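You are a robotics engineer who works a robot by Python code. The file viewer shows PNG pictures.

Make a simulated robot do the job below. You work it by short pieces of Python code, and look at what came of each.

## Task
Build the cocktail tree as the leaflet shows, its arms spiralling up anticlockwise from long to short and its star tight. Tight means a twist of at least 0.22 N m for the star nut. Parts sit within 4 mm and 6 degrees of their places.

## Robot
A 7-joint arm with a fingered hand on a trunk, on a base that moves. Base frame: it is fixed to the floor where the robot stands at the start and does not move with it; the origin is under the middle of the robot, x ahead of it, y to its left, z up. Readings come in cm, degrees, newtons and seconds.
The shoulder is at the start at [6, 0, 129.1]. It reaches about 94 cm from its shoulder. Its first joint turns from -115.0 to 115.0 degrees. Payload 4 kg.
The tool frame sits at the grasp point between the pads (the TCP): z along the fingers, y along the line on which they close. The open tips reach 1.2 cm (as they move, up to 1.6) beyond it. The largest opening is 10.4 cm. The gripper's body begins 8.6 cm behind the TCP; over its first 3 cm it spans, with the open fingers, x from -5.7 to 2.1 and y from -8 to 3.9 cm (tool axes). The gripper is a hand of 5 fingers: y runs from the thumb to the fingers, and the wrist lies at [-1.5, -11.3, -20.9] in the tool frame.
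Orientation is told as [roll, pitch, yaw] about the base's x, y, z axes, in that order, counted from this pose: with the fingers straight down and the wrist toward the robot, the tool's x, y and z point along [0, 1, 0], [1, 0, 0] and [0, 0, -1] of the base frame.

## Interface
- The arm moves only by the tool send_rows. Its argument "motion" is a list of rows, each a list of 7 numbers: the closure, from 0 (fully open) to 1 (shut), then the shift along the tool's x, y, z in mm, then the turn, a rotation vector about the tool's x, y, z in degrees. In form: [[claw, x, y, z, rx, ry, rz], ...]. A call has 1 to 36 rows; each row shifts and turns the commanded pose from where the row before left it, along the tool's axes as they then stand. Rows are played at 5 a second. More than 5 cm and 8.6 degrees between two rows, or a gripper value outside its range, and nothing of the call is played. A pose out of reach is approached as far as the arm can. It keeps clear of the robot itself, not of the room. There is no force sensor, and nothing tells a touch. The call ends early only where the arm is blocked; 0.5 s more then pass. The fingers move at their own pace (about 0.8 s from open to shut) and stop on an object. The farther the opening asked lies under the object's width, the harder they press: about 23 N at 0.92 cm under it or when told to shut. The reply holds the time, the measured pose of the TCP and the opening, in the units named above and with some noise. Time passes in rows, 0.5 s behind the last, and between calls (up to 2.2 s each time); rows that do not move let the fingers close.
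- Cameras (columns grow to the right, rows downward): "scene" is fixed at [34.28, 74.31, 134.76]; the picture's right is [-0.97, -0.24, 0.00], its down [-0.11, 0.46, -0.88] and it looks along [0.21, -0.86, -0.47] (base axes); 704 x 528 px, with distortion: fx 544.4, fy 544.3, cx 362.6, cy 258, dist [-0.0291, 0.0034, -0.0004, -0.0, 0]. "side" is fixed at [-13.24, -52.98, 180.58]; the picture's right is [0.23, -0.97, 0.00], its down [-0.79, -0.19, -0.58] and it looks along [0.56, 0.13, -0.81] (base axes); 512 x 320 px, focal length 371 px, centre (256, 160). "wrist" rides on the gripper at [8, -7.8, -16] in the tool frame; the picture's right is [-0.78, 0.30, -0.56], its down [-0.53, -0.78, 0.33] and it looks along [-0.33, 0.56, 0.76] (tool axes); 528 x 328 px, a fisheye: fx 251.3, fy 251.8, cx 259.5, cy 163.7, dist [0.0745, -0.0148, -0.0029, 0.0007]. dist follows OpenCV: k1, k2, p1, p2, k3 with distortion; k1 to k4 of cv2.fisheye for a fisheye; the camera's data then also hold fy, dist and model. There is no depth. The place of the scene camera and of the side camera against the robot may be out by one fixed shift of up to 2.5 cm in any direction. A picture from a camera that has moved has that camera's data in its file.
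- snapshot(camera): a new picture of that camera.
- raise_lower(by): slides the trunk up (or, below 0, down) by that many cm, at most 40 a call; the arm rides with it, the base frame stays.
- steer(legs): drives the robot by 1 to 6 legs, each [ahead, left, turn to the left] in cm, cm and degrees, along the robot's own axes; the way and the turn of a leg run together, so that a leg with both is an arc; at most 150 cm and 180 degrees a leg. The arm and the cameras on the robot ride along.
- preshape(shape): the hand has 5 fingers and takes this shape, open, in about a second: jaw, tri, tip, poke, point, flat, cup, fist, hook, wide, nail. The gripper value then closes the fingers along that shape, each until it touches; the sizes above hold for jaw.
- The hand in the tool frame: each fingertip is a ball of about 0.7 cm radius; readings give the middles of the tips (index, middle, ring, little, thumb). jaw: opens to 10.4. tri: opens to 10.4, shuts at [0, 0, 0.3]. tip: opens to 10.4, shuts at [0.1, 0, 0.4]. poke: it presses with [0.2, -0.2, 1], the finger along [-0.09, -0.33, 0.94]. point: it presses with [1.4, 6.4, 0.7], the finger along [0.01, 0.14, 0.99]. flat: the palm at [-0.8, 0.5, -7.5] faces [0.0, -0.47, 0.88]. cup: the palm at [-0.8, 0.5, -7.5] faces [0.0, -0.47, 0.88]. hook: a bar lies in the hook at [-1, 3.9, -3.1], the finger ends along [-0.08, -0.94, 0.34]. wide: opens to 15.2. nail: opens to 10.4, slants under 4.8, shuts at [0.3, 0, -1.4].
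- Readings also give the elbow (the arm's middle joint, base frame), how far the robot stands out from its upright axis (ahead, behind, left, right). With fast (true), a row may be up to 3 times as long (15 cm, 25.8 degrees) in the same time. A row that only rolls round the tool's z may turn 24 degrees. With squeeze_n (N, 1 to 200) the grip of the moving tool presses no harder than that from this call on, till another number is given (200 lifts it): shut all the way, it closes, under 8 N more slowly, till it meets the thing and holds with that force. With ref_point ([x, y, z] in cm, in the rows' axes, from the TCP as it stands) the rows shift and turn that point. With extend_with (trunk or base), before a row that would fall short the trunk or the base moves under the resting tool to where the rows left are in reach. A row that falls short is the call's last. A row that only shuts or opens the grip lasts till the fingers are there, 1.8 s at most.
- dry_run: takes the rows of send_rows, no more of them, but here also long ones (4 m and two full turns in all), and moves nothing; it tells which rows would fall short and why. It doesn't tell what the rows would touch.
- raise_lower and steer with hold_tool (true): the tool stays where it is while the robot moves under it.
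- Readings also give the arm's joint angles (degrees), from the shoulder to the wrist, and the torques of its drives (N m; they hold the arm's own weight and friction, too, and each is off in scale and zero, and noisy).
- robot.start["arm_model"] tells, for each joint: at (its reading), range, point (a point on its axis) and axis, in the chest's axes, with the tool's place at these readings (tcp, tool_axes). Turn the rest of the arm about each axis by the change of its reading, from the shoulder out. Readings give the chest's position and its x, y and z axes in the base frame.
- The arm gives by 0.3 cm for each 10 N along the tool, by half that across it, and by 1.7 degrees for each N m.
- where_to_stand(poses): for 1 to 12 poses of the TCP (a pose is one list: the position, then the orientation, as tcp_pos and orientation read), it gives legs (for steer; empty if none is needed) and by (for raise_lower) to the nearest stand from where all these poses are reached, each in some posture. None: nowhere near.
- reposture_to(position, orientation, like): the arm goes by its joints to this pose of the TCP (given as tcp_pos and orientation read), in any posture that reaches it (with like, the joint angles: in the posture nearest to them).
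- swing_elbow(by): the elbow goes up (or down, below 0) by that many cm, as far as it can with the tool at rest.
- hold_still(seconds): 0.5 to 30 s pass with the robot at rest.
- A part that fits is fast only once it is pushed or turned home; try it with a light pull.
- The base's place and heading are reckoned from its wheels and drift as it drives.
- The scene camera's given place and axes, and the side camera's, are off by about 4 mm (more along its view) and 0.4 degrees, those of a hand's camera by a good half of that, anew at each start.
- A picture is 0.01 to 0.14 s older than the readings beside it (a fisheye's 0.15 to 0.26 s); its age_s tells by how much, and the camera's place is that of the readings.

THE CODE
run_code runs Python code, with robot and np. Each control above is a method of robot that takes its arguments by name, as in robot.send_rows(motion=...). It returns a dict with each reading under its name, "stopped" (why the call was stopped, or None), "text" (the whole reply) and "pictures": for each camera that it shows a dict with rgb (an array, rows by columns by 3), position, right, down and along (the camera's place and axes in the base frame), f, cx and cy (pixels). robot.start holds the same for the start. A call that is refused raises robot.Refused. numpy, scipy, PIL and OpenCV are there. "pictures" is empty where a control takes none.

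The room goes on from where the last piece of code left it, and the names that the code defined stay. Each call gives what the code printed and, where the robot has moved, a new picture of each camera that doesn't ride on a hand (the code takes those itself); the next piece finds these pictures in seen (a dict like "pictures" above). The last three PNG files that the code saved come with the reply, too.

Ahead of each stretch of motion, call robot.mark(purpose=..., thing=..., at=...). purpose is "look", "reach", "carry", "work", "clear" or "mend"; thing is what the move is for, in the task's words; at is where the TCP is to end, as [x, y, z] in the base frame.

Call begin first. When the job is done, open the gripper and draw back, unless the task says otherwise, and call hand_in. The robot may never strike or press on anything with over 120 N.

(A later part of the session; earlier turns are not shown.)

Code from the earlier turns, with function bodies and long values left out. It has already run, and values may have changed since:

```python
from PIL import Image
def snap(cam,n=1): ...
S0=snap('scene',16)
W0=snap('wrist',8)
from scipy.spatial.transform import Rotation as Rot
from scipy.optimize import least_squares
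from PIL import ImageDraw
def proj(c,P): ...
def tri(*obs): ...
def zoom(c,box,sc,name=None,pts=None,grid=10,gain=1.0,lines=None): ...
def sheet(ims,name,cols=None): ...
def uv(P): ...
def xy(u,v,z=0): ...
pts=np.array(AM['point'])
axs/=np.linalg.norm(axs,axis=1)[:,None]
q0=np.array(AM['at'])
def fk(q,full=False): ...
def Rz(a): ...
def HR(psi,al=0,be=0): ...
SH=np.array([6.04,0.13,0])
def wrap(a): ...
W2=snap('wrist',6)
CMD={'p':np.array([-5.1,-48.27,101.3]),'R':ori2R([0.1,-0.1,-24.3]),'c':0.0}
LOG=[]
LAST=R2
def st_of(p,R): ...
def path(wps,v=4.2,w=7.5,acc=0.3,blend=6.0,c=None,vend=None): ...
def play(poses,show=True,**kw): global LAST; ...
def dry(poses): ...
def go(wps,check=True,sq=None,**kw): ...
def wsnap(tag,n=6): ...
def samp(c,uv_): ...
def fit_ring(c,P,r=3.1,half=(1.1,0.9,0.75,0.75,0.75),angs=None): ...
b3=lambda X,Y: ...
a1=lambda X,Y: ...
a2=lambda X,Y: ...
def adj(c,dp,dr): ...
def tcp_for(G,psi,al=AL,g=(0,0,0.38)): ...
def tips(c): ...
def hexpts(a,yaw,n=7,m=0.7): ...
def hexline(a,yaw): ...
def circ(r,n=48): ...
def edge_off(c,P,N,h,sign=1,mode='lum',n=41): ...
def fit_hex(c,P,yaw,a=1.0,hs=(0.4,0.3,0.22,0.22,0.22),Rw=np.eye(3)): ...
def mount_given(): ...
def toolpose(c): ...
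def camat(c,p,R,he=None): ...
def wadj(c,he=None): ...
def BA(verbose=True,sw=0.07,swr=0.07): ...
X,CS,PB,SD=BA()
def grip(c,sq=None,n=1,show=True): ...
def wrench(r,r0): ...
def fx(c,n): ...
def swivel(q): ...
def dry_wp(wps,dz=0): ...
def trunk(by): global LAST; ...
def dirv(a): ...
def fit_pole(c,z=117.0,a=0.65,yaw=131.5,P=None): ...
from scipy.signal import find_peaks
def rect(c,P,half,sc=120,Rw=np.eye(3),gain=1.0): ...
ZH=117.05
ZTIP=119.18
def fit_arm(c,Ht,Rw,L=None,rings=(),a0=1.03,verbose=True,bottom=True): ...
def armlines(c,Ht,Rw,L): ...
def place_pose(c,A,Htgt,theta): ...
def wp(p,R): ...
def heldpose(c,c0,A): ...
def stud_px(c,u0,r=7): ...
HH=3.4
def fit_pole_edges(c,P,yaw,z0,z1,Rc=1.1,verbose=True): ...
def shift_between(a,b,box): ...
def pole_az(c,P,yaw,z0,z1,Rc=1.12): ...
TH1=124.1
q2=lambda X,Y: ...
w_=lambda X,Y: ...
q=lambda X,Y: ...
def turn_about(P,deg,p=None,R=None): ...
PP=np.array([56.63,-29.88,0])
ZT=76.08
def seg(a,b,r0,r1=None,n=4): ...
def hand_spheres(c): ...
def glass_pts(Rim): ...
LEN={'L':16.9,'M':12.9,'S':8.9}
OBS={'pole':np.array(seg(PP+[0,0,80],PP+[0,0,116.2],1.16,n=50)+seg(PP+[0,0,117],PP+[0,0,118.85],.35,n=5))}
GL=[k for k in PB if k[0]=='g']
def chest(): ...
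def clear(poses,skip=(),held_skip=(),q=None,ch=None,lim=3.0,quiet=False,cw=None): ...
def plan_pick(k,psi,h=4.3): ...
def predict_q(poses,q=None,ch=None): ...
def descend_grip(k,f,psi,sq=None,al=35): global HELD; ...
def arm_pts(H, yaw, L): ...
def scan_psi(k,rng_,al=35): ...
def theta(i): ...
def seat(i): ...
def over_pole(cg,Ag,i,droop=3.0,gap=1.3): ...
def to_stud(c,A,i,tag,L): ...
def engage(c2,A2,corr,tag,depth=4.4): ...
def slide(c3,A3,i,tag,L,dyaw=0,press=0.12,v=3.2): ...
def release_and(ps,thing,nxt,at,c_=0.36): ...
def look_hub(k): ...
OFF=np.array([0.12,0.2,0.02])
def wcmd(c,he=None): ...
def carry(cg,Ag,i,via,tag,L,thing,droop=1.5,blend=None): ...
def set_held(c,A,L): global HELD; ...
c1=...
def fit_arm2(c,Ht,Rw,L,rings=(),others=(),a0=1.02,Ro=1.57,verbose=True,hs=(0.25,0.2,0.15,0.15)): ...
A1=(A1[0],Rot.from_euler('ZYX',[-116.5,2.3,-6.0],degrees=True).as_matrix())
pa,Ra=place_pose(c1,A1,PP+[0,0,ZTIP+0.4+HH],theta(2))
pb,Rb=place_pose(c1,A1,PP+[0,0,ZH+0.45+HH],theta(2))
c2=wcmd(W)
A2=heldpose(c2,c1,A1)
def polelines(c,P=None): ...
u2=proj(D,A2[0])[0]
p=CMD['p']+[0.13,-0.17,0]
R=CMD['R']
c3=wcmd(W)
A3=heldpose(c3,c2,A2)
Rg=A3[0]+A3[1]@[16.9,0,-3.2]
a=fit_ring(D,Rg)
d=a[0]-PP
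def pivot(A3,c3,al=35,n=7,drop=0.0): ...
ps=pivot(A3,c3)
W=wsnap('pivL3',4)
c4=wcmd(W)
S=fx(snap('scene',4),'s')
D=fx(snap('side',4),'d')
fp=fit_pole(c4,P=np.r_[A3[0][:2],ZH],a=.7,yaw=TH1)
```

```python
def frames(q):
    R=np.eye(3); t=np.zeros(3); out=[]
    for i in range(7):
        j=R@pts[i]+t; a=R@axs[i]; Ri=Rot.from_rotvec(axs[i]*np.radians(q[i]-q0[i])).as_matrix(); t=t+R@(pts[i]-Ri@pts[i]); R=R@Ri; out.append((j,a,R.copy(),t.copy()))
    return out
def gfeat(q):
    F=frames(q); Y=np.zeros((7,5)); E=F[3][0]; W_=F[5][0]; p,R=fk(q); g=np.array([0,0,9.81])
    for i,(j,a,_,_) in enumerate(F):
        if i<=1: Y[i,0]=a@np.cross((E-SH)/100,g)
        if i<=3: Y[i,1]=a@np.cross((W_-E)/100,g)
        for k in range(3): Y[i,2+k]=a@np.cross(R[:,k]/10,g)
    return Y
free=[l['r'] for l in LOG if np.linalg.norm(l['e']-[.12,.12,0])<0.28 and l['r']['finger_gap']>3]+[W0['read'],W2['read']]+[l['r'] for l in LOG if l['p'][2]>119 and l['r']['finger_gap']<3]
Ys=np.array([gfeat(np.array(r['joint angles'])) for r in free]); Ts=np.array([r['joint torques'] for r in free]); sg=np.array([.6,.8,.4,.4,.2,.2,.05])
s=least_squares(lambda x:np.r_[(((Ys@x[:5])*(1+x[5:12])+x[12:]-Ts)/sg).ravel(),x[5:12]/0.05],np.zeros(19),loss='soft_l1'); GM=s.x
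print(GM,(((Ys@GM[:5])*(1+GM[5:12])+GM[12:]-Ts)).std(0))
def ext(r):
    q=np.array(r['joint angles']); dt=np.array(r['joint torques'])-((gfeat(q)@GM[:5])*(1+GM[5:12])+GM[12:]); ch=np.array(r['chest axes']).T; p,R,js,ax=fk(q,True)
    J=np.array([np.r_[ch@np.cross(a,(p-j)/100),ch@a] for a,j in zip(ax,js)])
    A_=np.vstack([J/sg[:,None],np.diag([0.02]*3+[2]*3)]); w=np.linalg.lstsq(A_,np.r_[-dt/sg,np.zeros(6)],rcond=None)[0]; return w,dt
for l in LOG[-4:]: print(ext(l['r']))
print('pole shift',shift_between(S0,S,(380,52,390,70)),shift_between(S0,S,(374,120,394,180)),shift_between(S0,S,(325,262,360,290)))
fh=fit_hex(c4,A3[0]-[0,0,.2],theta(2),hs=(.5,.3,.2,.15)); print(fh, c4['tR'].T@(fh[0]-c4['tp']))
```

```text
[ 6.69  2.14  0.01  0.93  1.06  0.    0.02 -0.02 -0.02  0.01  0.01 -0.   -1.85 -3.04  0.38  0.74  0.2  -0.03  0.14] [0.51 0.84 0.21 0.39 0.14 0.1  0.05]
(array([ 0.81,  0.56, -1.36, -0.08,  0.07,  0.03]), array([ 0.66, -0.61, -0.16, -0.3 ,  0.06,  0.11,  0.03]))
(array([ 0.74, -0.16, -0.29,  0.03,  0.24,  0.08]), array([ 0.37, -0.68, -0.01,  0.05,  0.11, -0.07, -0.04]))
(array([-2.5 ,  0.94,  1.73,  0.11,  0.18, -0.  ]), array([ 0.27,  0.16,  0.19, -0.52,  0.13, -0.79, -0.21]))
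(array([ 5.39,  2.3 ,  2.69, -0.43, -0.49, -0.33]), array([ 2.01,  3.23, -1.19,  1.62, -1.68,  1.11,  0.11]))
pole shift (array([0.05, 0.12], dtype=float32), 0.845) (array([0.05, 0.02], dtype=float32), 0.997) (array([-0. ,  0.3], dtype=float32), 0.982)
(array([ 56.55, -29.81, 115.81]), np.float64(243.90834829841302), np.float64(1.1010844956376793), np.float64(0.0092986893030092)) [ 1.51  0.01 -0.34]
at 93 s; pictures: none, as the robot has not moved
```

```python
A4=(np.r_[fh[0][:2],115.8],Rz(theta(2))); set_held(c4,A4,16.9)
dz=A4[0][2]-HH-seat(2)+0.1; p=CMD['p']+0.17*dirv(35); R=CMD['R']
ps=[(p-[0,0,.2],R,1.0)]; sv=dict(CMD); CMD['p']=ps[0][0]; ps+=path([wp(p-[0,0,dz-0.9],R)],v=2.8,acc=0.3); CMD.update(sv)
ps+=[(p-[0,0,dz-0.4],R,1.0),(p-[0,0,dz],R,1.0)]
clear(ps,lim=1.5,held_skip=('pole',),cw=.75); t=dry(ps); print(t)
def seat_check(i,tag,L):
    W=wsnap('seat'+tag,3); c4=wcmd(W); S=fx(snap('scene',4),'s'); D=fx(snap('side',4),'d'); Rg=PP+[0,0,seat(i)+.22]+L*dirv(theta(i))
    for cc in (S,D):
        a=fit_ring(cc,Rg); d=a[0]-PP; print('ring',a,'r %.2f yaw err %.2f'%(np.hypot(*d[:2]),wrap(np.degrees(np.arctan2(d[1],d[0]))-theta(i))))
    print('pole shift',shift_between(S0,S,(372,50,398,90)),shift_between(S0,S,(325,262,360,290)),'force',ext(LAST)[0],LAST['fingertips'])
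    u=proj(S,PP+[0,0,seat(i)])[0]
    return [zoom(S,(u[0]-35,u[1]-40,u[0]+45,u[1]+40),6,gain=1.2),zoom(c4,(200,150,320,270),4)]
if t.startswith('every'):
    play(ps); sheet(seat_check(2,'L3',16.9),'a.png')
```

```text
clearance: {'L2*': (-0.1, 'held', 12), 'pole': (-0.0, 'index', 12), 'L2': (1.01, 'middle', 12)} of 13
  q end [ 14.  61.  -2.  74.  43.  80. -93.] min margin 20.0 min|q6| 80.0 max step 3.0 unreach 0
every row is in reach
t 96.1 n 13 cmd [ 57.28 -30.68  95.49  43.22  35.     0.5 ] err [ 0.24 -0.05  0.1 ] [-0.28 -0.14 -0.21] gap 2.24 
   q [15.5, 59.9, -0.4, 74.9, 41.5, 78.8, -92.4] tq [-1.73, -23.62, 0.99, -2.69, -0.09, 1.01, 0.11] chest z 119.37
{"joints allow a turn about the tool's z of": [200.0, -60.0]}
ring (array([ 49.44, -44.93,  93.57]), np.float64(2.9706451681369397), np.float64(0.04868513914997239), np.int64(26)) r 16.68 yaw err 0.35
ring (array([ 49.42, -45.15,  93.57]), np.float64(3.061005111711292), np.float64(0.03225267768010606), np.int64(36)) r 16.89 yaw err 0.63
pole shift (array([10.21, -1.24], dtype=float32), 0.263) (array([0.01, 0.12], dtype=float32), 0.997) force [ 1.   -0.13  5.33 -0.5  -0.46 -0.39] [[0.87, 1.98, 0.3], [-0.72, 1.38, 0.23], [-2.62, -0.41, -6.56], [-3.66, -0.68, -6.93], [0.0, -1.72, 0.27]]
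at 96 s; pictures: scene, side, a.png
```

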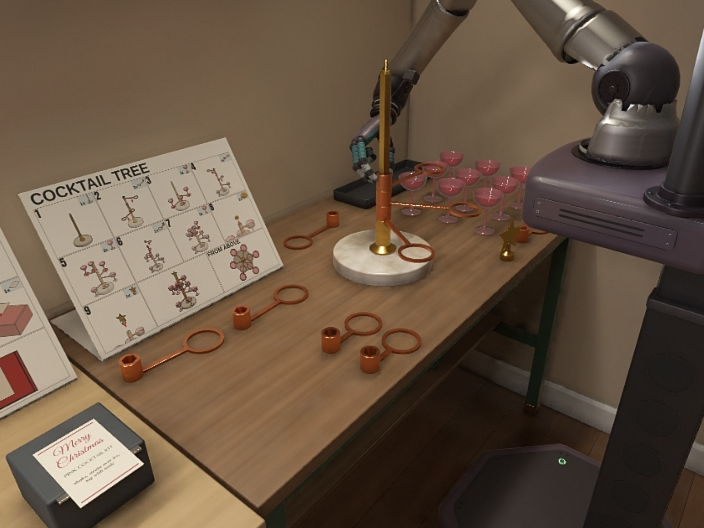

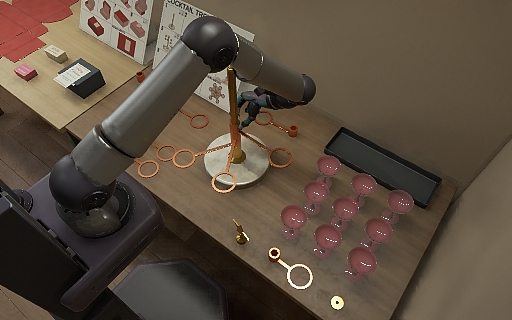

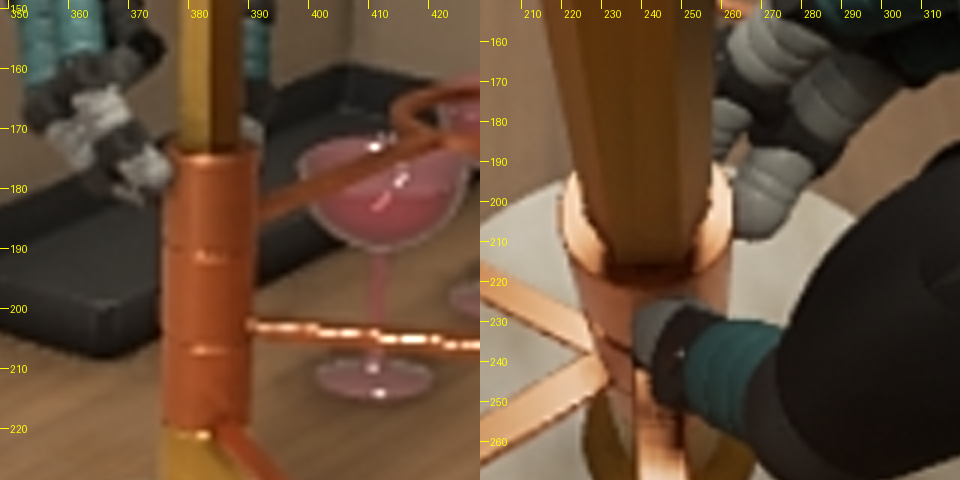

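```python
for k in GL: print(k,PB[k],uv(PB[k]))
def glasslines(c,Rim,Rr=3.5,H=10.1,Rf=2.45,Rw=np.eye(3)):
    return [proj(c,Rim+circ(Rr)@Rw.T),proj(c,Rim+(circ(Rf)-[0,0,H])@Rw.T),proj(c,Rim+np.array([[0,0,-3.5],[0,0,-H]])@Rw.T)]
g=PB['g11']; ims=[]
for n in ('s','w2','w1','d'):
    cc=CS[n]; u=proj(cc,g-[0,0,4])[0]; h=34 if n!='d' else 24
    ims.append(zoom(cc,(u[0]-h,u[1]-h,u[0]+h,u[1]+h),680/2/h,lines=glasslines(cc,g),gain=1.3))
sheet(ims,'a.png',2)
# side view of g11 and g31, rectified to a vertical plane through the axis
ims=[]
for k in ('g11','g31'):
    g=PB[k]; dv=CS['s']['position']-g; az=np.degrees(np.arctan2(dv[1],dv[0])); e=np.arctan2(dv[2],np.hypot(*dv[:2]))
    Rw=np.column_stack([dirv(az+90),[0,0,1],dirv(az)]); im=rect(CS['s'],np.r_[g[:2],ZT+5],7,50,Rw,1.4); d=ImageDraw.Draw(im)
    for z in range(0,12): d.line([(0,350-50*(z-5)),(30,350-50*(z-5))],fill='yellow'); d.text((32,345-50*(z-5)),str(z))
    for x in range(-4,5): d.line([(350+50*x,0),(350+50*x,25)],fill='yellow')
    ims.append(im); print(np.degrees(e))
sheet(ims,'b.png')
```

```text
g11 [ 35.8  -52.27  86.33] [-29.03  -9.88  86.33]
g12 [ 32.07 -62.38  86.18] [-39.77  -9.15  86.18]
g13 [ 27.58 -71.75  86.14] [-50.16  -9.42  86.14]
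g21 [ 45.39 -57.31  86.31] [-29.71   0.94  86.31]
g22 [ 41.85 -66.11  86.2 ] [-39.19   1.3   86.2 ]
g23 [ 37.22 -75.47  86.24] [-49.62   0.9   86.24]
g31 [ 55.6  -59.6   86.29] [-27.63  11.19  86.29]
g32 [ 51.29 -70.57  86.29] [-39.4   11.73  86.29]
g33 [ 47.88 -81.21  86.19] [-50.51  12.97  86.19]
20.286435027325368
19.04686239578877
at 96 s; pictures: a.png, b.png
```

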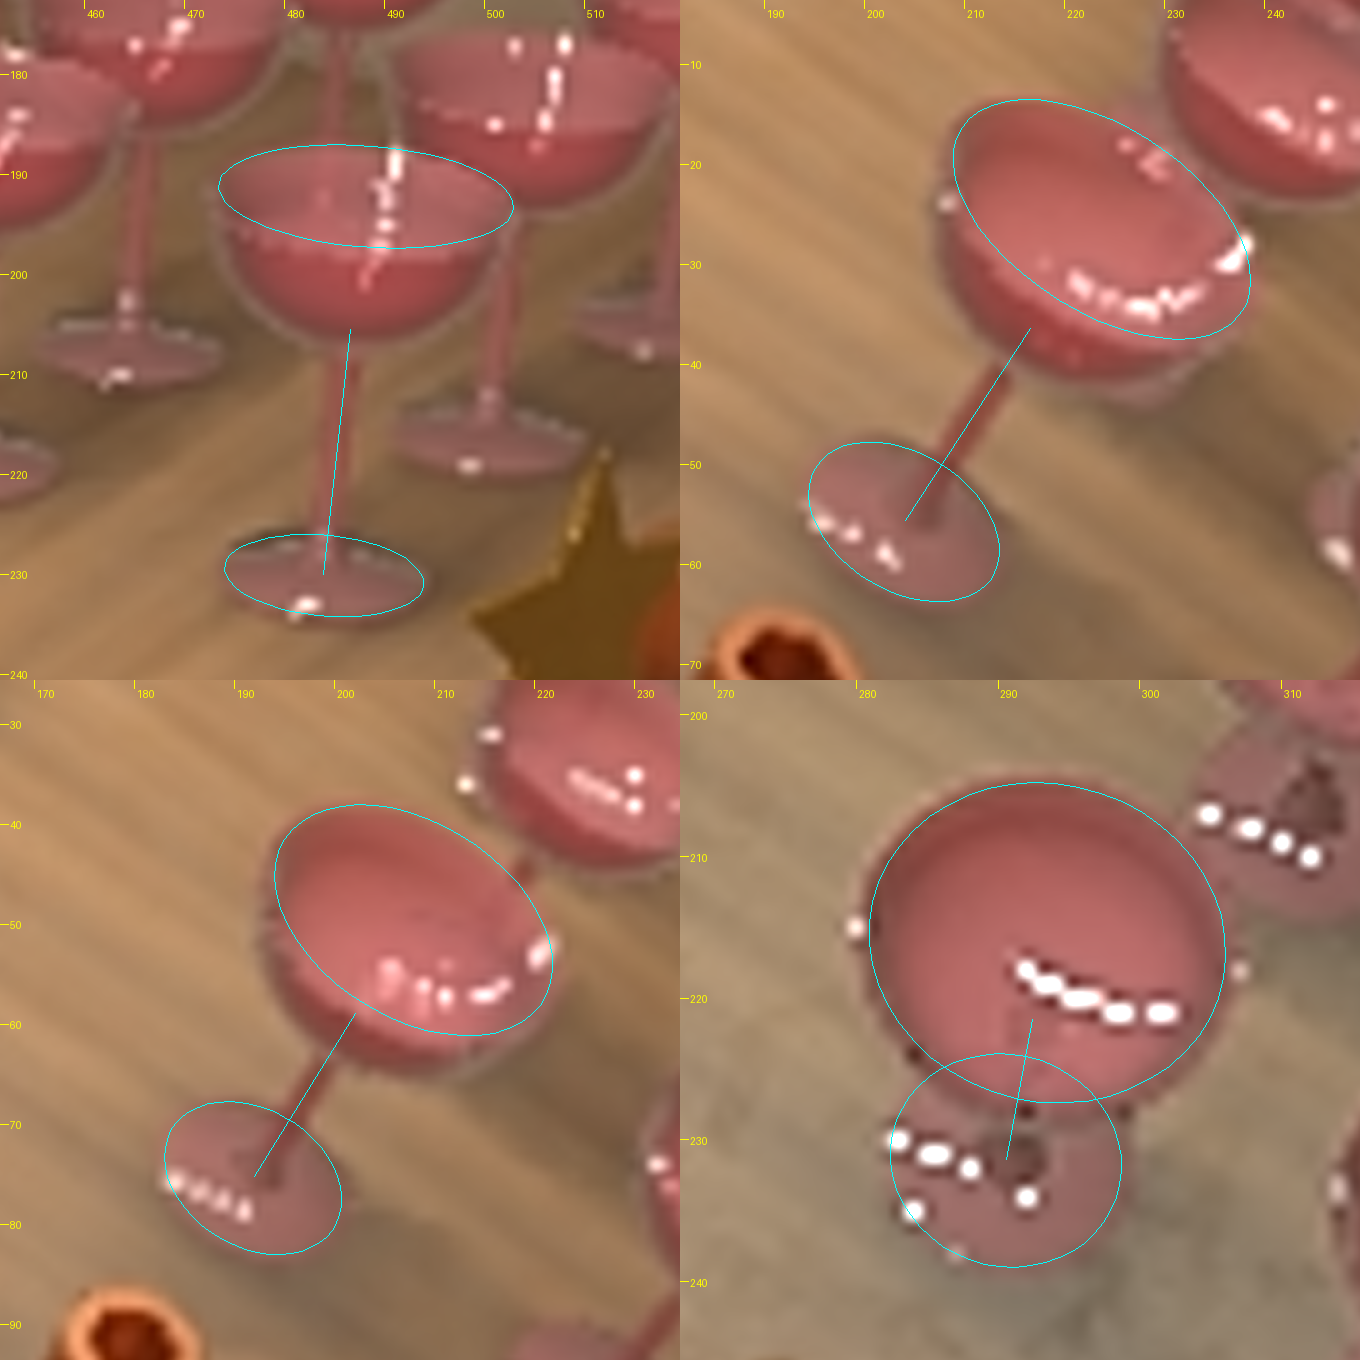

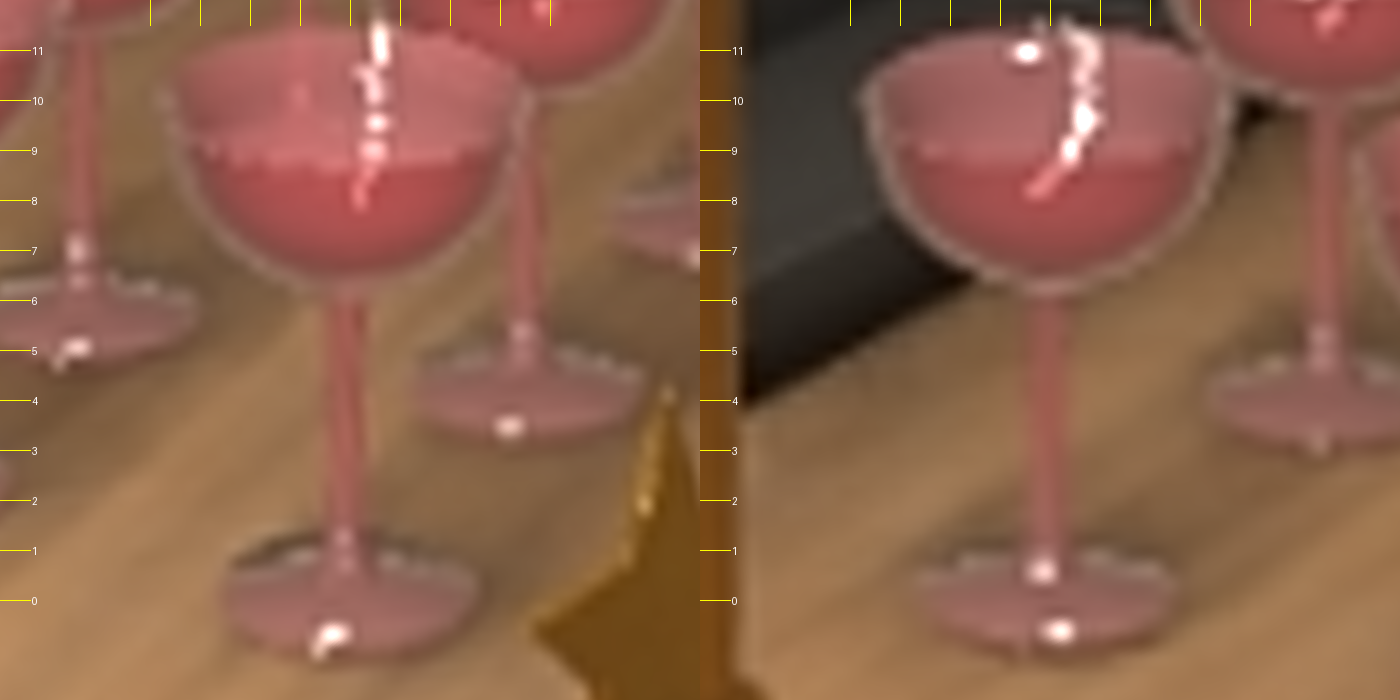

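```python
GH=10.1; GR=3.75
def glass_pts(Rim):
    S=[np.r_[Rim+q-[0,0,.15],.18] for q in circ(3.6,48)[:-1]]+[np.r_[Rim+q-[0,0,1.3],.2] for q in circ(3.35,24)[:-1]]+[np.r_[Rim+q-[0,0,2.5],.2] for q in circ(2.55,16)[:-1]]
    S+=seg(Rim-[0,0,3.5],Rim-[0,0,9.7],.38,n=8)+[np.r_[Rim+q-[0,0,9.92],.18] for q in circ(2.38,24)[:-1]]
    return np.array(S)
for k in GL: OBS[k]=glass_pts(np.r_[PB[k][:2],ZT+GH])
HELD=None; OBS['L3']=arm_pts(PP+[0,0,seat(2)],theta(2),16.9)
GD=0.85   # fingertip centres below the rim
def gpose(P,h=0): return np.r_[P[:2],ZT+GH-GD+0.37+h]-OFF
p=CMD['p'].copy(); Tp=gpose(PB['g11'],2.9); CO=0.09
ps=path([(p+6.5*dirv(-60)+[0,0,3.5],40,33),(xy(-22,-5,102),-15,12),(Tp+[0,0,5],-69,0),(Tp,-69,0)],blend=[3,10,4],c=CO); r=clear(ps,lim=4); t=dry(ps); print(t)
clear([(gpose(PB['g11']),HR(-69),CO)])
if t.startswith('every') and min(v[0] for v in r.values())>0.8:
    release_and(ps,'third long arm','first glass',Tp-[0,0,2.9],c_=0.36); print(LAST['fingertips'])
    W=wsnap('preg11',4); c=wcmd(W); g=np.r_[PB['g11'][:2],ZT+GH]
    zoom(c,(110,90,370,328),5,'a.png',lines=glasslines(c,g,GR,GH-.1,2.55),gain=1.1)
```

```text
clearance: {'L3': (0.96, 'thumb', 0), 'g11': (1.89, 'thumb', 20), 'g12': (2.78, 'middle', 20), 'g21': (3.11, 'index', 20), 'pole': (3.33, 'index', 0), 'L2': (3.8, 'middle', 0)} of 21
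  q end [  16.   51.  -28.  121.  157.   27. -138.] min margin 7.0 min|q6| 20.0 max step 16.0 unreach 0
every row is in reach
clearance: {'g11': (0.9, 'thumb', 0), 'g12': (1.95, 'middle', 0), 'g21': (2.34, 'index', 0)} of 1
  q end [  -5.   72.  -51.  119.  144.   42. -102.] min margin 20.0 min|q6| 42.0 max step 0 unreach 0
{"joints allow a turn about the tool's z of": [200.0, -60.0]}
t 102.6 n 21 cmd [ 35.68 -52.47  88.58 -69.     0.     0.  ] err [-0.05  0.12 -0.15] [-0.04  0.09 -0.  ] gap 9.39 
   q [9.6, 53.7, -34.2, 121.0, 151.4, 29.7, -127.9] tq [-2.68, -19.7, -3.12, -1.86, 0.53, 0.52, 0.12] chest z 119.46
{"joints allow a turn about the tool's z of": [340.0, -220.0]}
[[0.87, 5.48, 0.42], [-0.91, 5.42, 0.43], [-2.49, -0.76, -5.55], [-3.58, -0.92, -6.18], [0.0, -5.62, 0.26]]
at 103 s; pictures: scene, side, a.png
```

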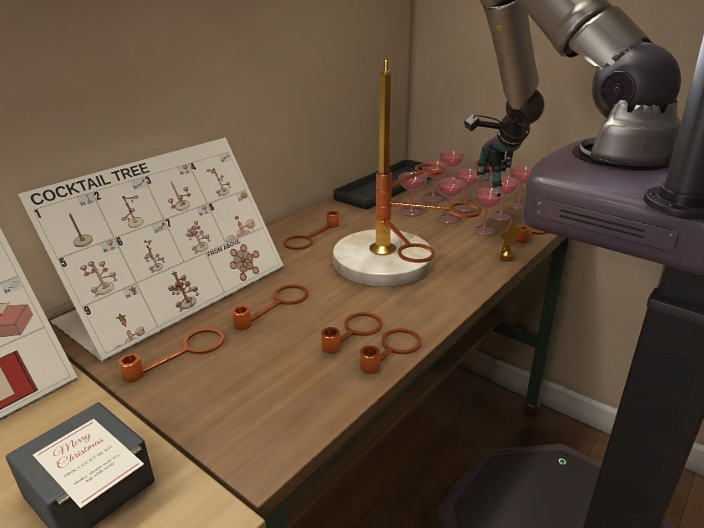

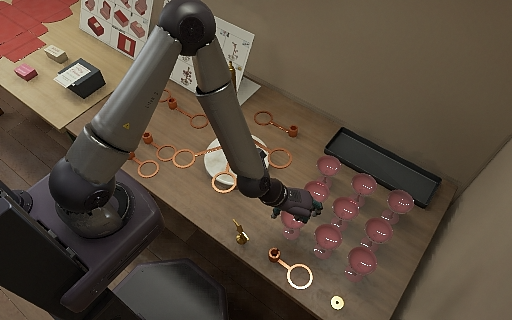

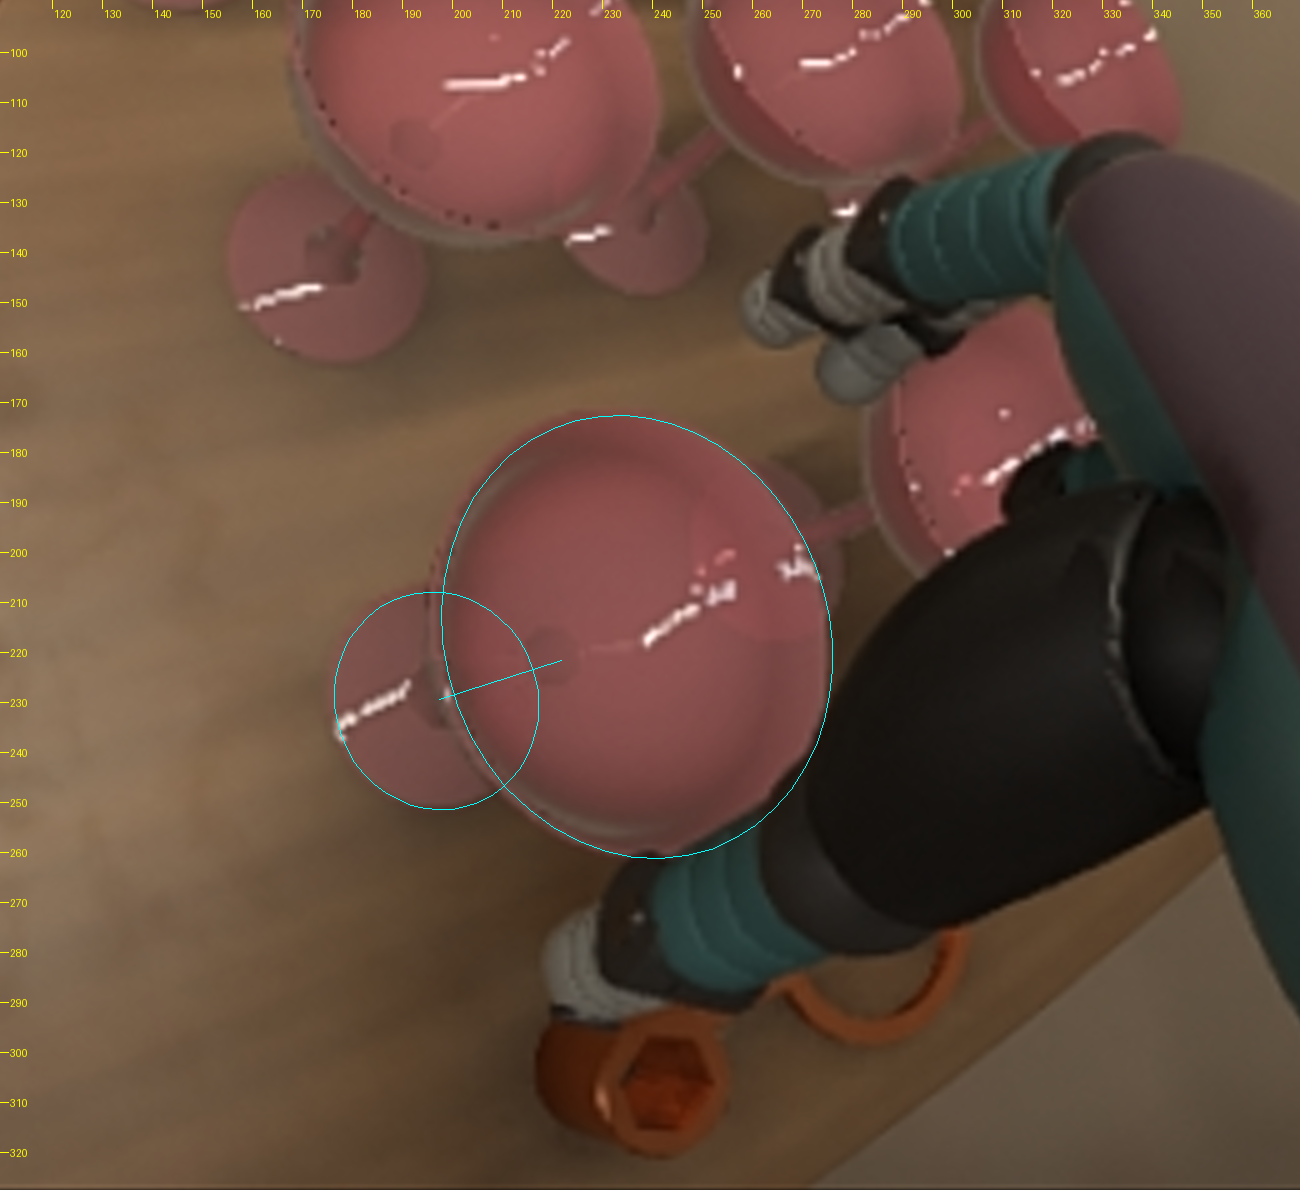

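```python
def pink(I): L=np.log(I+6); return L[...,0]+L[...,2]-2*L[...,1]
def pink_edge(c,P,N,h,n=41):
    t=np.linspace(-h,h,n); U=proj(c,(P[:,None,:]+N[:,None,:]*t[None,:,None]).reshape(-1,3)).reshape(len(P),n,2); I=samp(c,U); F=pink(I)
    out=F[:,-4:].mean(1); g=-np.gradient(F,axis=1); off=np.zeros(len(P)); con=np.zeros(len(P))
    for i in range(len(P)):
        pk,_=find_peaks(np.r_[0,g[i],0],height=0.45*max(g[i].max(),1e-6)); 
        if not len(pk): continue
        j=pk[-1]-1; sl=slice(max(j-4,0),min(j+5,n)); w=np.maximum(g[i,sl]-0.4*g[i,j],0); off[i]=(w*t[sl]).sum()/(w.sum()+1e-9); con[i]=F[i,max(j-6,0):j+1].max()-out[i]
    ok=(con>0.08)&(out<0.12)&(I[:,-4:].mean((1,2))>42)&(U[...,1].max(1)<c['avg'].shape[0]-1)&(U.min((1,2))>0)
    return off,ok
def fit_pink_circle(c,P,R,angs,Rfix=None,hs=(0.6,0.4,0.3,0.3)):
    P=np.array(P,float); dv=c['position']-P; az=np.degrees(np.arctan2(dv[1],dv[0])); N=np.array([dirv(az+a) for a in angs])
    for h in hs:
        off,ok=pink_edge(c,P+R*N,N,h); A_=np.column_stack([N[:,:2],np.ones(len(N))])
        if ok.sum()<6: return P,R,9,0
        s=least_squares(lambda x:np.r_[(A_@x-off)[ok],[(R+x[2]-Rfix)*3] if Rfix else []],np.zeros(3),loss='cauchy',f_scale=0.04); P[:2]+=s.x[:2]; R+=s.x[2]
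    return P,round(float(R),3),round(float(np.median(abs(s.fun))),3),int(ok.sum())
RIMA=np.arange(50,311,4); FOOTA=np.arange(-100,101,5)
print(g); print(fit_pink_circle(c,g,GR,RIMA)); print(fit_pink_circle(c,np.r_[g[:2],ZT+.15],2.55,FOOTA))
for k in ('g21',):
    g2=np.r_[PB[k][:2],ZT+GH]; print(g2,fit_pink_circle(c,g2,GR,RIMA),fit_pink_circle(c,np.r_[g2[:2],ZT+.15],2.55,np.arange(-130,131,5)))
F=pink(c['avg']); Image.fromarray(np.clip((F[60:300,130:330]+0.2)*300,0,255).astype(np.uint8)).resize((800,960),Image.BICUBIC).save('a.png')
```

```text
[ 35.8  -52.27  86.18]
(array([ 35.91, -52.21,  86.18]), 3.824, 0.029, 32)
(array([ 35.92, -52.21,  76.23]), 2.638, 0.016, 40)
[ 45.39 -57.31  86.18] (array([ 45.54, -57.19,  86.18]), 3.885, 0.031, 39) (array([ 45.6 , -57.2 ,  76.23]), 2.644, 0.029, 51)
at 103 s; pictures: a.png
```

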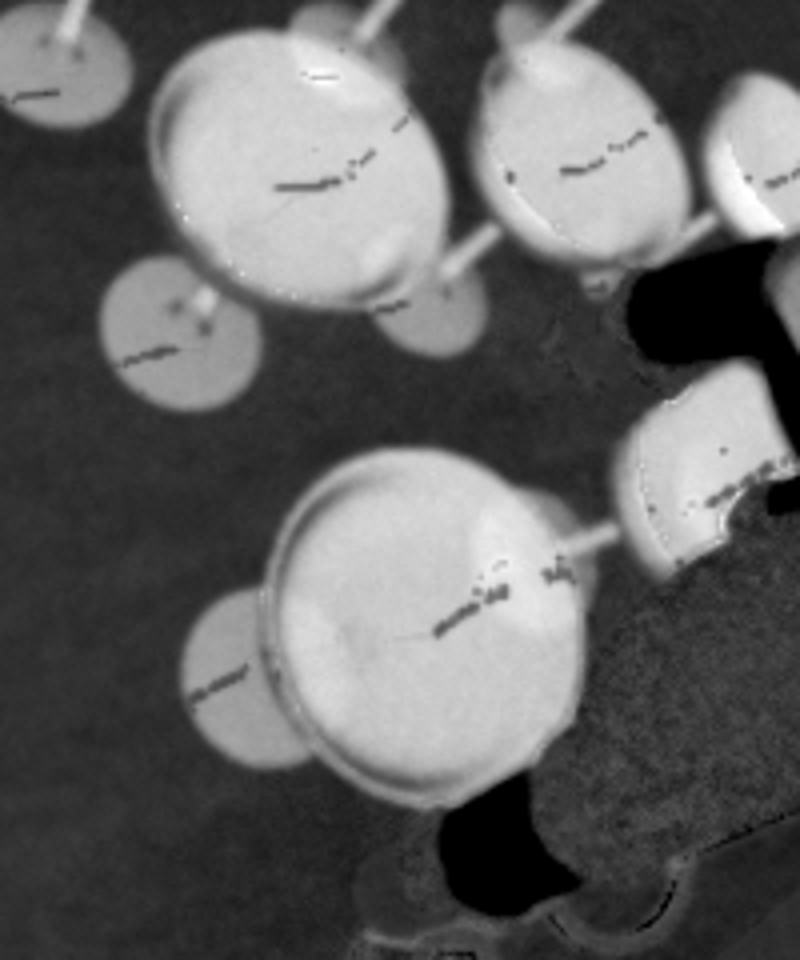

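```python
GR=3.82; FR_=2.62
def see_glass(c,g,foot=None,show=True):
    rim=fit_pink_circle(c,g,GR,RIMA,Rfix=GR); ft=fit_pink_circle(c,(np.r_[g[:2],g[2]-GH+.15] if foot is None else foot),FR_,FOOTA,Rfix=FR_)
    ax=rim[0]-ft[0]; ax/=np.linalg.norm(ax)
    if show: print('rim',rim,'foot',ft,'tilt',np.degrees(ax[:2]).round(1))
    return rim,ft
def gimg(c,rim,ft,extra=(),sc=3.5): return zoom(c,(140,130,320,300),sc,lines=[proj(c,rim+circ(GR)),proj(c,ft+circ(FR_))]+list(extra),gain=1.1)
def take_glass(k,c,psi,sq=8):
    global HELD
    g=np.r_[PB[k][:2],ZT+GH]; rim,ft=see_glass(c,g); P=(rim[0]+ft[0])/2
    if np.linalg.norm(rim[0][:2]-ft[0][:2])>0.3 or np.linalg.norm(P[:2]-g[:2])>0.6 or ft[3]<15: gimg(c,rim[0],ft[0]).save('a.png'); raise RuntimeError('glass not as expected')
    T=gpose(P)+OFF-c['off']; go([(T+[0,0,1.8],psi,0),(T,psi,0)],v=1.5,blend=.8,acc=0.5,check=False)
    W=wsnap('at'+k,2); c1=wcmd(W); rim1,ft1=see_glass(c1,np.r_[P[:2],ZT+GH])
    if np.linalg.norm(ft1[0][:2]-P[:2])>0.35: gimg(c1,rim1[0],ft1[0]).save('a.png'); raise RuntimeError('glass off')
    grip(1.0,sq); print(LAST['fingertips'])
    W=wsnap('grip'+k,3); c2=wcmd(W); rim2,ft2=see_glass(c2,rim1[0],ft1[0])
    Hs=glass_pts(rim2[0]); HELD=np.column_stack([(Hs[:,:3]-c2['tp'])@c2['tR'],Hs[:,3]]); OBS.pop(k,None)
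    gimg(c2,rim2[0],ft2[0]).save('a.png'); return c2,rim2[0],ft2[0]
cg,rimg,ftg=take_glass('g11',c,-69)
```

```text
rim (array([ 35.91, -52.21,  86.18]), 3.824, 0.021, 31) foot (array([ 35.92, -52.2 ,  76.23]), 2.628, 0.017, 39) tilt [-0.1 -0. ]
t 104.0 n 4 cmd [ 35.8  -52.41  85.68 -69.     0.     0.  ] err [ 0.    0.19 -0.01] [-0.04  0.09 -0.  ] gap 9.39 
   q [8.7, 59.7, -34.1, 119.4, 155.0, 32.9, -127.8] tq [-1.29, -20.3, -2.94, -1.01, 0.49, 0.62, 0.09] chest z 119.46
{"joints allow a turn about the tool's z of": [340.0, -220.0]}
rim (array([ 35.8 , -52.3 ,  86.18]), 3.858, 0.026, 34) foot (array([ 35.87, -52.33,  76.23]), 2.634, 0.024, 40) tilt [-0.4  0.2]
t 105.6 n 1 cmd [ 35.8  -52.41  85.68 -69.     0.     0.  ] err [-0.03  0.18 -0.05] [-0.04  0.09 -0.  ] gap 6.49 
   q [8.7, 59.7, -34.1, 119.4, 155.0, 32.9, -127.8] tq [-1.84, -21.49, -3.31, -1.66, 0.5, 0.62, 0.15] chest z 119.45
{"joints allow a turn about the tool's z of": [340.0, -220.0]}
[[0.87, 3.99, 0.43], [-0.85, 3.99, 0.42], [-2.47, -0.68, -5.91], [-3.55, -0.86, -6.57], [0.01, -4.06, 0.27]]
rim (array([ 35.78, -52.29,  86.18]), 3.821, 0.025, 33) foot (array([ 35.82, -52.27,  76.23]), 2.644, 0.018, 41) tilt [-0.3 -0.1]
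at 106 s; pictures: scene, side, a.png
```

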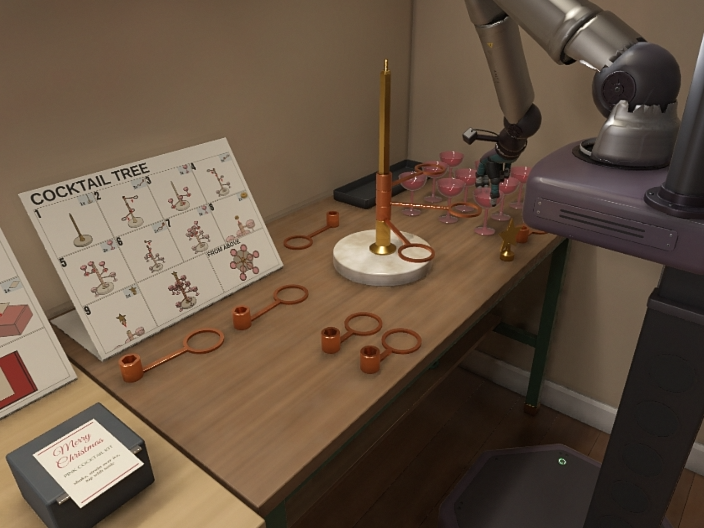

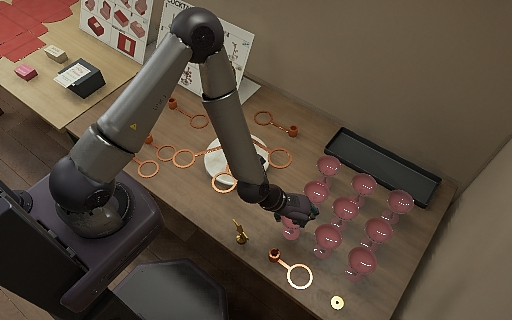

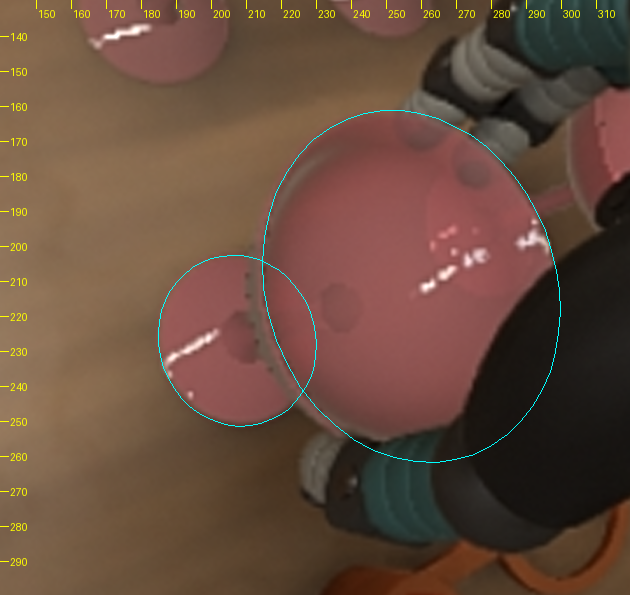

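```python
def ring_fixed(i,S=None,D=None):
    L=LEN['LMS'[i//3]]; Rg=PP+[0,0,seat(i)+.22-0.017*L]+L*dirv(theta(i)); S=S or fx(snap('scene',4),'s'); D=D or fx(snap('side',4),'d')
    a=fit_ring(S,Rg); b=fit_ring(D,Rg); P,e=tri((S,proj(S,a[0])[0]),(D,proj(D,b[0])[0])); d=P-PP
    print('ring',i+1,'nominal',Rg,'scene',a,'side',b,'\n  tri',P,e,'r %.2f yaw err %.2f'%(np.hypot(*d[:2]),wrap(np.degrees(np.arctan2(d[1],d[0]))-theta(i)))); return Rg,P
for i in range(3): ring_fixed(i)
def ring_nom(i): L=LEN['LMS'[i//3]]; return PP+[0,0,seat(i)+.22-0.017*L]+L*dirv(theta(i))
def over_ring(cg,ftg,Rg,psi,gap=1.3):
    R=HR(psi); ft_t=cg['tR'].T@(ftg-cg['tp']); return Rg+[0,0,.23+gap+.15]-R@ft_t-OFF
p=CMD['p'].copy()
for psi in (-69,-85,-100):
    T=over_ring(cg,ftg,ring_nom(0),psi)
    ps=path([(p+[0,0,17],-69,0),(xy(-8,-13,104.5),(-69+psi)/2,0),(T+[0,0,5],psi,0),(T,psi,0)],blend=[9,10,4],v=3.6,acc=0.2); print(psi); clear(ps,lim=4,cw=.36); print(dry(ps))
```

```text
ring 1 nominal [ 47.16 -15.89  86.48] scene (array([ 47.13, -16.03,  86.48]), np.float64(3.2042610517792505), np.float64(0.02052805840536756), np.int64(34)) side (array([ 47.35, -15.65,  86.48]), np.float64(3.1863197925505595), np.float64(0.01895212388103422), np.int64(64)) 
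  tri [ 47.14 -15.73  86.68] [array([-0.3, -0.2]), array([-0.1,  0.2])] r 17.03 yaw err -0.25
ring 2 nominal [ 39.77 -31.09  89.88] scene (array([ 39.71, -30.81,  89.88]), np.float64(3.0561509704286656), np.float64(0.013597146308184037), np.int64(22)) side (array([ 39.79, -31.02,  89.88]), np.float64(3.0699177749110413), np.float64(0.040749259707965724), np.int64(52)) 
  tri [ 39.77 -31.01  89.83] [array([-0.2, -0.1]), array([-0.1,  0.2])] r 16.90 yaw err -0.28
ring 3 nominal [ 49.25 -45.08  93.28] scene (array([ 49.39, -45.17,  93.28]), np.float64(3.139411024046466), np.float64(0.03572146901464583), np.int64(22)) side (array([ 49.28, -45.2 ,  93.28]), np.float64(3.0739289237687486), np.float64(0.04657531956344607), np.int64(50)) 
  tri [ 49.36 -45.2   93.25] [array([0.2, 0.1]), array([ 0. , -0.2])] r 16.95 yaw err 0.51
-69
clearance: {'table*': (0.46, 'held', 0), 'L1*': (0.95, 'held', 20), 'g12': (2.69, 'middle', 0), 'g21': (2.83, 'index', 0), 'g12*': (3.01, 'held', 0), 'g21*': (3.34, 'held', 0), 'L2*': (3.73, 'held', 13)} of 21
  q end [-79.  32. -45. 136. 137. -22. -55.] min margin 10.0 min|q6| 1.0 max step 17.0 unreach 0
every row is in reach
-85
clearance: {'table*': (0.46, 'held', 0), 'L1*': (0.95, 'held', 20), 'g12': (2.69, 'middle', 0), 'g21': (2.83, 'index', 0), 'g12*': (3.01, 'held', 0), 'g21*': (3.34, 'held', 0), 'L2*': (3.73, 'held', 13)} of 21
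  q end [-74.  33. -39. 130. 149. -34. -54.] min margin 10.0 min|q6| 2.0 max step 38.0 unreach 0
every row is in reach
-100
clearance: {'table*': (0.46, 'held', 0), 'L1*': (0.96, 'held', 20), 'g12': (2.69, 'middle', 0), 'g21': (2.83, 'index', 0), 'g12*': (3.01, 'held', 0), 'g21*': (3.34, 'held', 0), 'L2*': (3.73, 'held', 13)} of 21
  q end [-70.  35. -37. 124. 159. -43. -51.] min margin 4.0 min|q6| 1.0 max step 17.0 unreach 0
every row is in reach
at 106 s; pictures: scene, side
```

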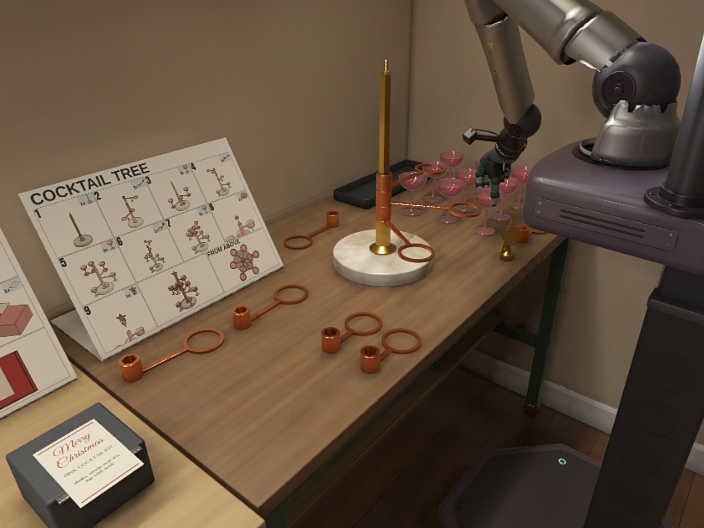

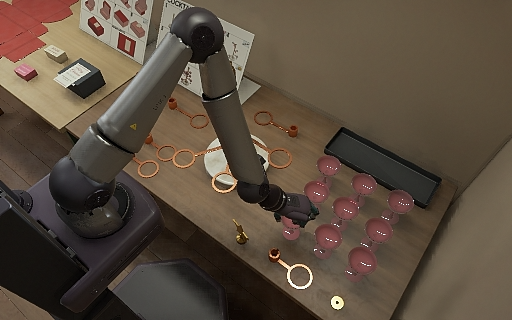

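```python
RG={0:np.array([47.16,-15.8,86.55]),1:np.array([39.77,-31.01,89.85]),2:np.array([49.34,-45.18,93.27])}
for psi in (45,65,85):
    T=over_ring(cg,ftg,RG[0],psi)
    ps=path([(p+[0,0,4],-65,0),(p+[0,0,17],-20,0),(xy(-8,-13,104.5),psi-25,0),(T+[0,0,5],psi,0),(T,psi,0)],blend=[2,9,10,4],v=3.6,acc=0.2); print(psi); clear(ps,lim=3,cw=.36); 
    ps2=ps+[(T-[0,0,z],HR(psi),1) for z in (3,6,9.3)]; clear(ps2,lim=-9,cw=.36); print(dry(ps2))
```

```text
45
clearance: {'table*': (0.46, 'held', 0), 'L1*': (1.02, 'held', 23), 'g12': (2.72, 'middle', 0), 'g21': (2.81, 'index', 0)} of 24
  q end [  -5.   25.  -10.  134.   81.   40. -145.] min margin 10.0 min|q6| 30.0 max step 12.0 unreach 0
clearance: {} of 27
  q end [  -4.   45.   -8.  131.  103.   41. -172.] min margin 0.0 min|q6| 30.0 max step 12.0 unreach 0
every row is in reach
65
clearance: {'table*': (0.46, 'held', 0), 'L1*': (1.06, 'held', 25), 'g12': (2.72, 'middle', 0), 'g21': (2.81, 'index', 0)} of 26
  q end [  -4.   28.   -9.  127.   62.   48. -146.] min margin 10.0 min|q6| 30.0 max step 12.0 unreach 0
clearance: {} of 29
  q end [  -1.   46.   -5.  124.   78.   42. -165.] min margin 7.0 min|q6| 30.0 max step 12.0 unreach 0
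every row is in reach
85
clearance: {'table*': (0.48, 'held', 0), 'L1*': (1.03, 'held', 27), 'g12': (2.73, 'middle', 0), 'g21': (2.81, 'index', 0)} of 28
  q end [ -12.   32.  -15.  120.   52.   58. -152.] min margin 10.0 min|q6| 30.0 max step 13.0 unreach 0
clearance: {} of 31
  q end [  -8.   48.  -10.  117.   61.   50. -165.] min margin 7.0 min|q6| 30.0 max step 13.0 unreach 0
every row is in reach
at 106 s; pictures: scene, side
```

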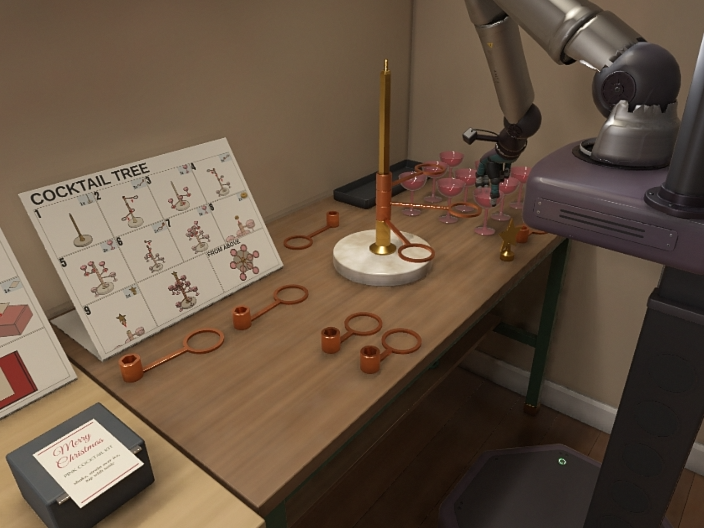

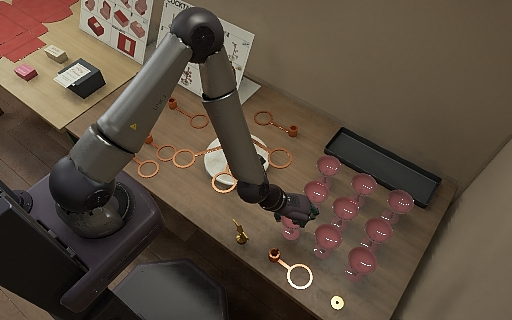

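```python
def ring_edges(c,P,Ri=2.9,Ro=3.45,angs=None,hs=(0.35,0.25,0.2),fix=None):
    """top face of a ring in the hand camera; P its top centre"""
    P=np.array(P,float); dv=c['position']-P; az=np.degrees(np.arctan2(dv[1],dv[0]))
    Pm,r,e,n=fit_ring(c,P-[0,0,.22],3.17,half=(0.9,0.7,0.6,0.6),angs=az+(np.arange(-105,106,4) if angs is None else angs)); return Pm,r,e,n
def look_over(cg,rimg,ftg,Rg,tag):
    W=wsnap('over'+tag,4); c=wcmd(W); mv=lambda P:c['tp']+c['tR']@cg['tR'].T@(P-cg['tp'])
    rim,ft=see_glass(c,mv(rimg),mv(ftg)); rg=ring_edges(c,Rg+[0,0,.22]); print('slip rim',rim[0]-mv(rimg),'foot',ft[0]-mv(ftg),'\nring',rg,'expected',Rg,'foot-ring',ft[0]-rg[0])
    S=fx(snap('scene',4),'s'); D=fx(snap('side',4),'d'); ims=[gimg(c,rim[0],ft[0],[proj(c,rg[0]+[0,0,.22]+circ(r)) for r in (2.9,3.45)])]
    for cc,h in ((S,40),(D,32)):
        u=proj(cc,ft[0]+[0,0,4])[0]; ims.append(zoom(cc,(u[0]-h*.7,u[1]-h,u[0]+h*.7,u[1]+h),595/2/h,gain=1.2,lines=[proj(cc,rim[0]+circ(GR)),proj(cc,ft[0]+circ(FR_))]))
    o=Image.new('RGB',(sum(i.width for i in ims),595)); x=0
    for i in ims: o.paste(i,(x,0)); x+=i.width
    o.save('a.png'); return c,rim[0],ft[0],rg[0]
psi=70; T=over_ring(cg,ftg,RG[0],psi)
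ps=path([(p+[0,0,4],-65,0),(p+[0,0,17],-20,0),(xy(-8,-13,104.5),psi-25,0),(T+[0,0,5],psi,0),(T,psi,0)],blend=[2,9,10,4],v=3.6,acc=0.2)
robot.mark(purpose='carry',thing='first glass',at=(T-[0,0,9]).round(1).tolist())
play(ps); print(LAST['fingertips'])
c,rim,ft,rg=look_over(cg,rimg,ftg,RG[0],'g1')
```

```text
t 111.3 n 26 cmd [ 46.93 -15.99  97.68  70.     0.     0.  ] err [ 0.06  0.27 -0.1 ] [ 0.22  0.02 -0.3 ] gap 6.36 
   q [-4.9, 29.0, -8.8, 125.6, 59.4, 49.9, -146.4] tq [-1.35, -15.64, 0.61, -3.06, 0.59, 0.78, 0.05] chest z 119.38
{"joints allow a turn about the tool's z of": [70.0, -170.0]}
[[0.87, 3.99, 0.43], [-0.85, 3.99, 0.42], [-2.57, -0.39, -6.62], [-3.74, -0.62, -7.1], [0.01, -4.06, 0.27]]
rim (array([ 47.12, -15.84,  98.18]), 3.817, 0.023, 27) foot (array([ 47.13, -15.77,  88.23]), 2.604, 0.025, 40) tilt [-0.1 -0.4]
slip rim [-0.09 -0.03  0.  ] foot [-0.03  0.03  0.  ] 
ring (array([ 47.2 , -16.1 ,  86.55]), np.float64(3.256007864575933), np.float64(0.01685321013869894), np.int64(41)) expected [ 47.16 -15.8   86.55] foot-ring [-0.08  0.33  1.68]
at 111 s; pictures: scene, side, a.png
```

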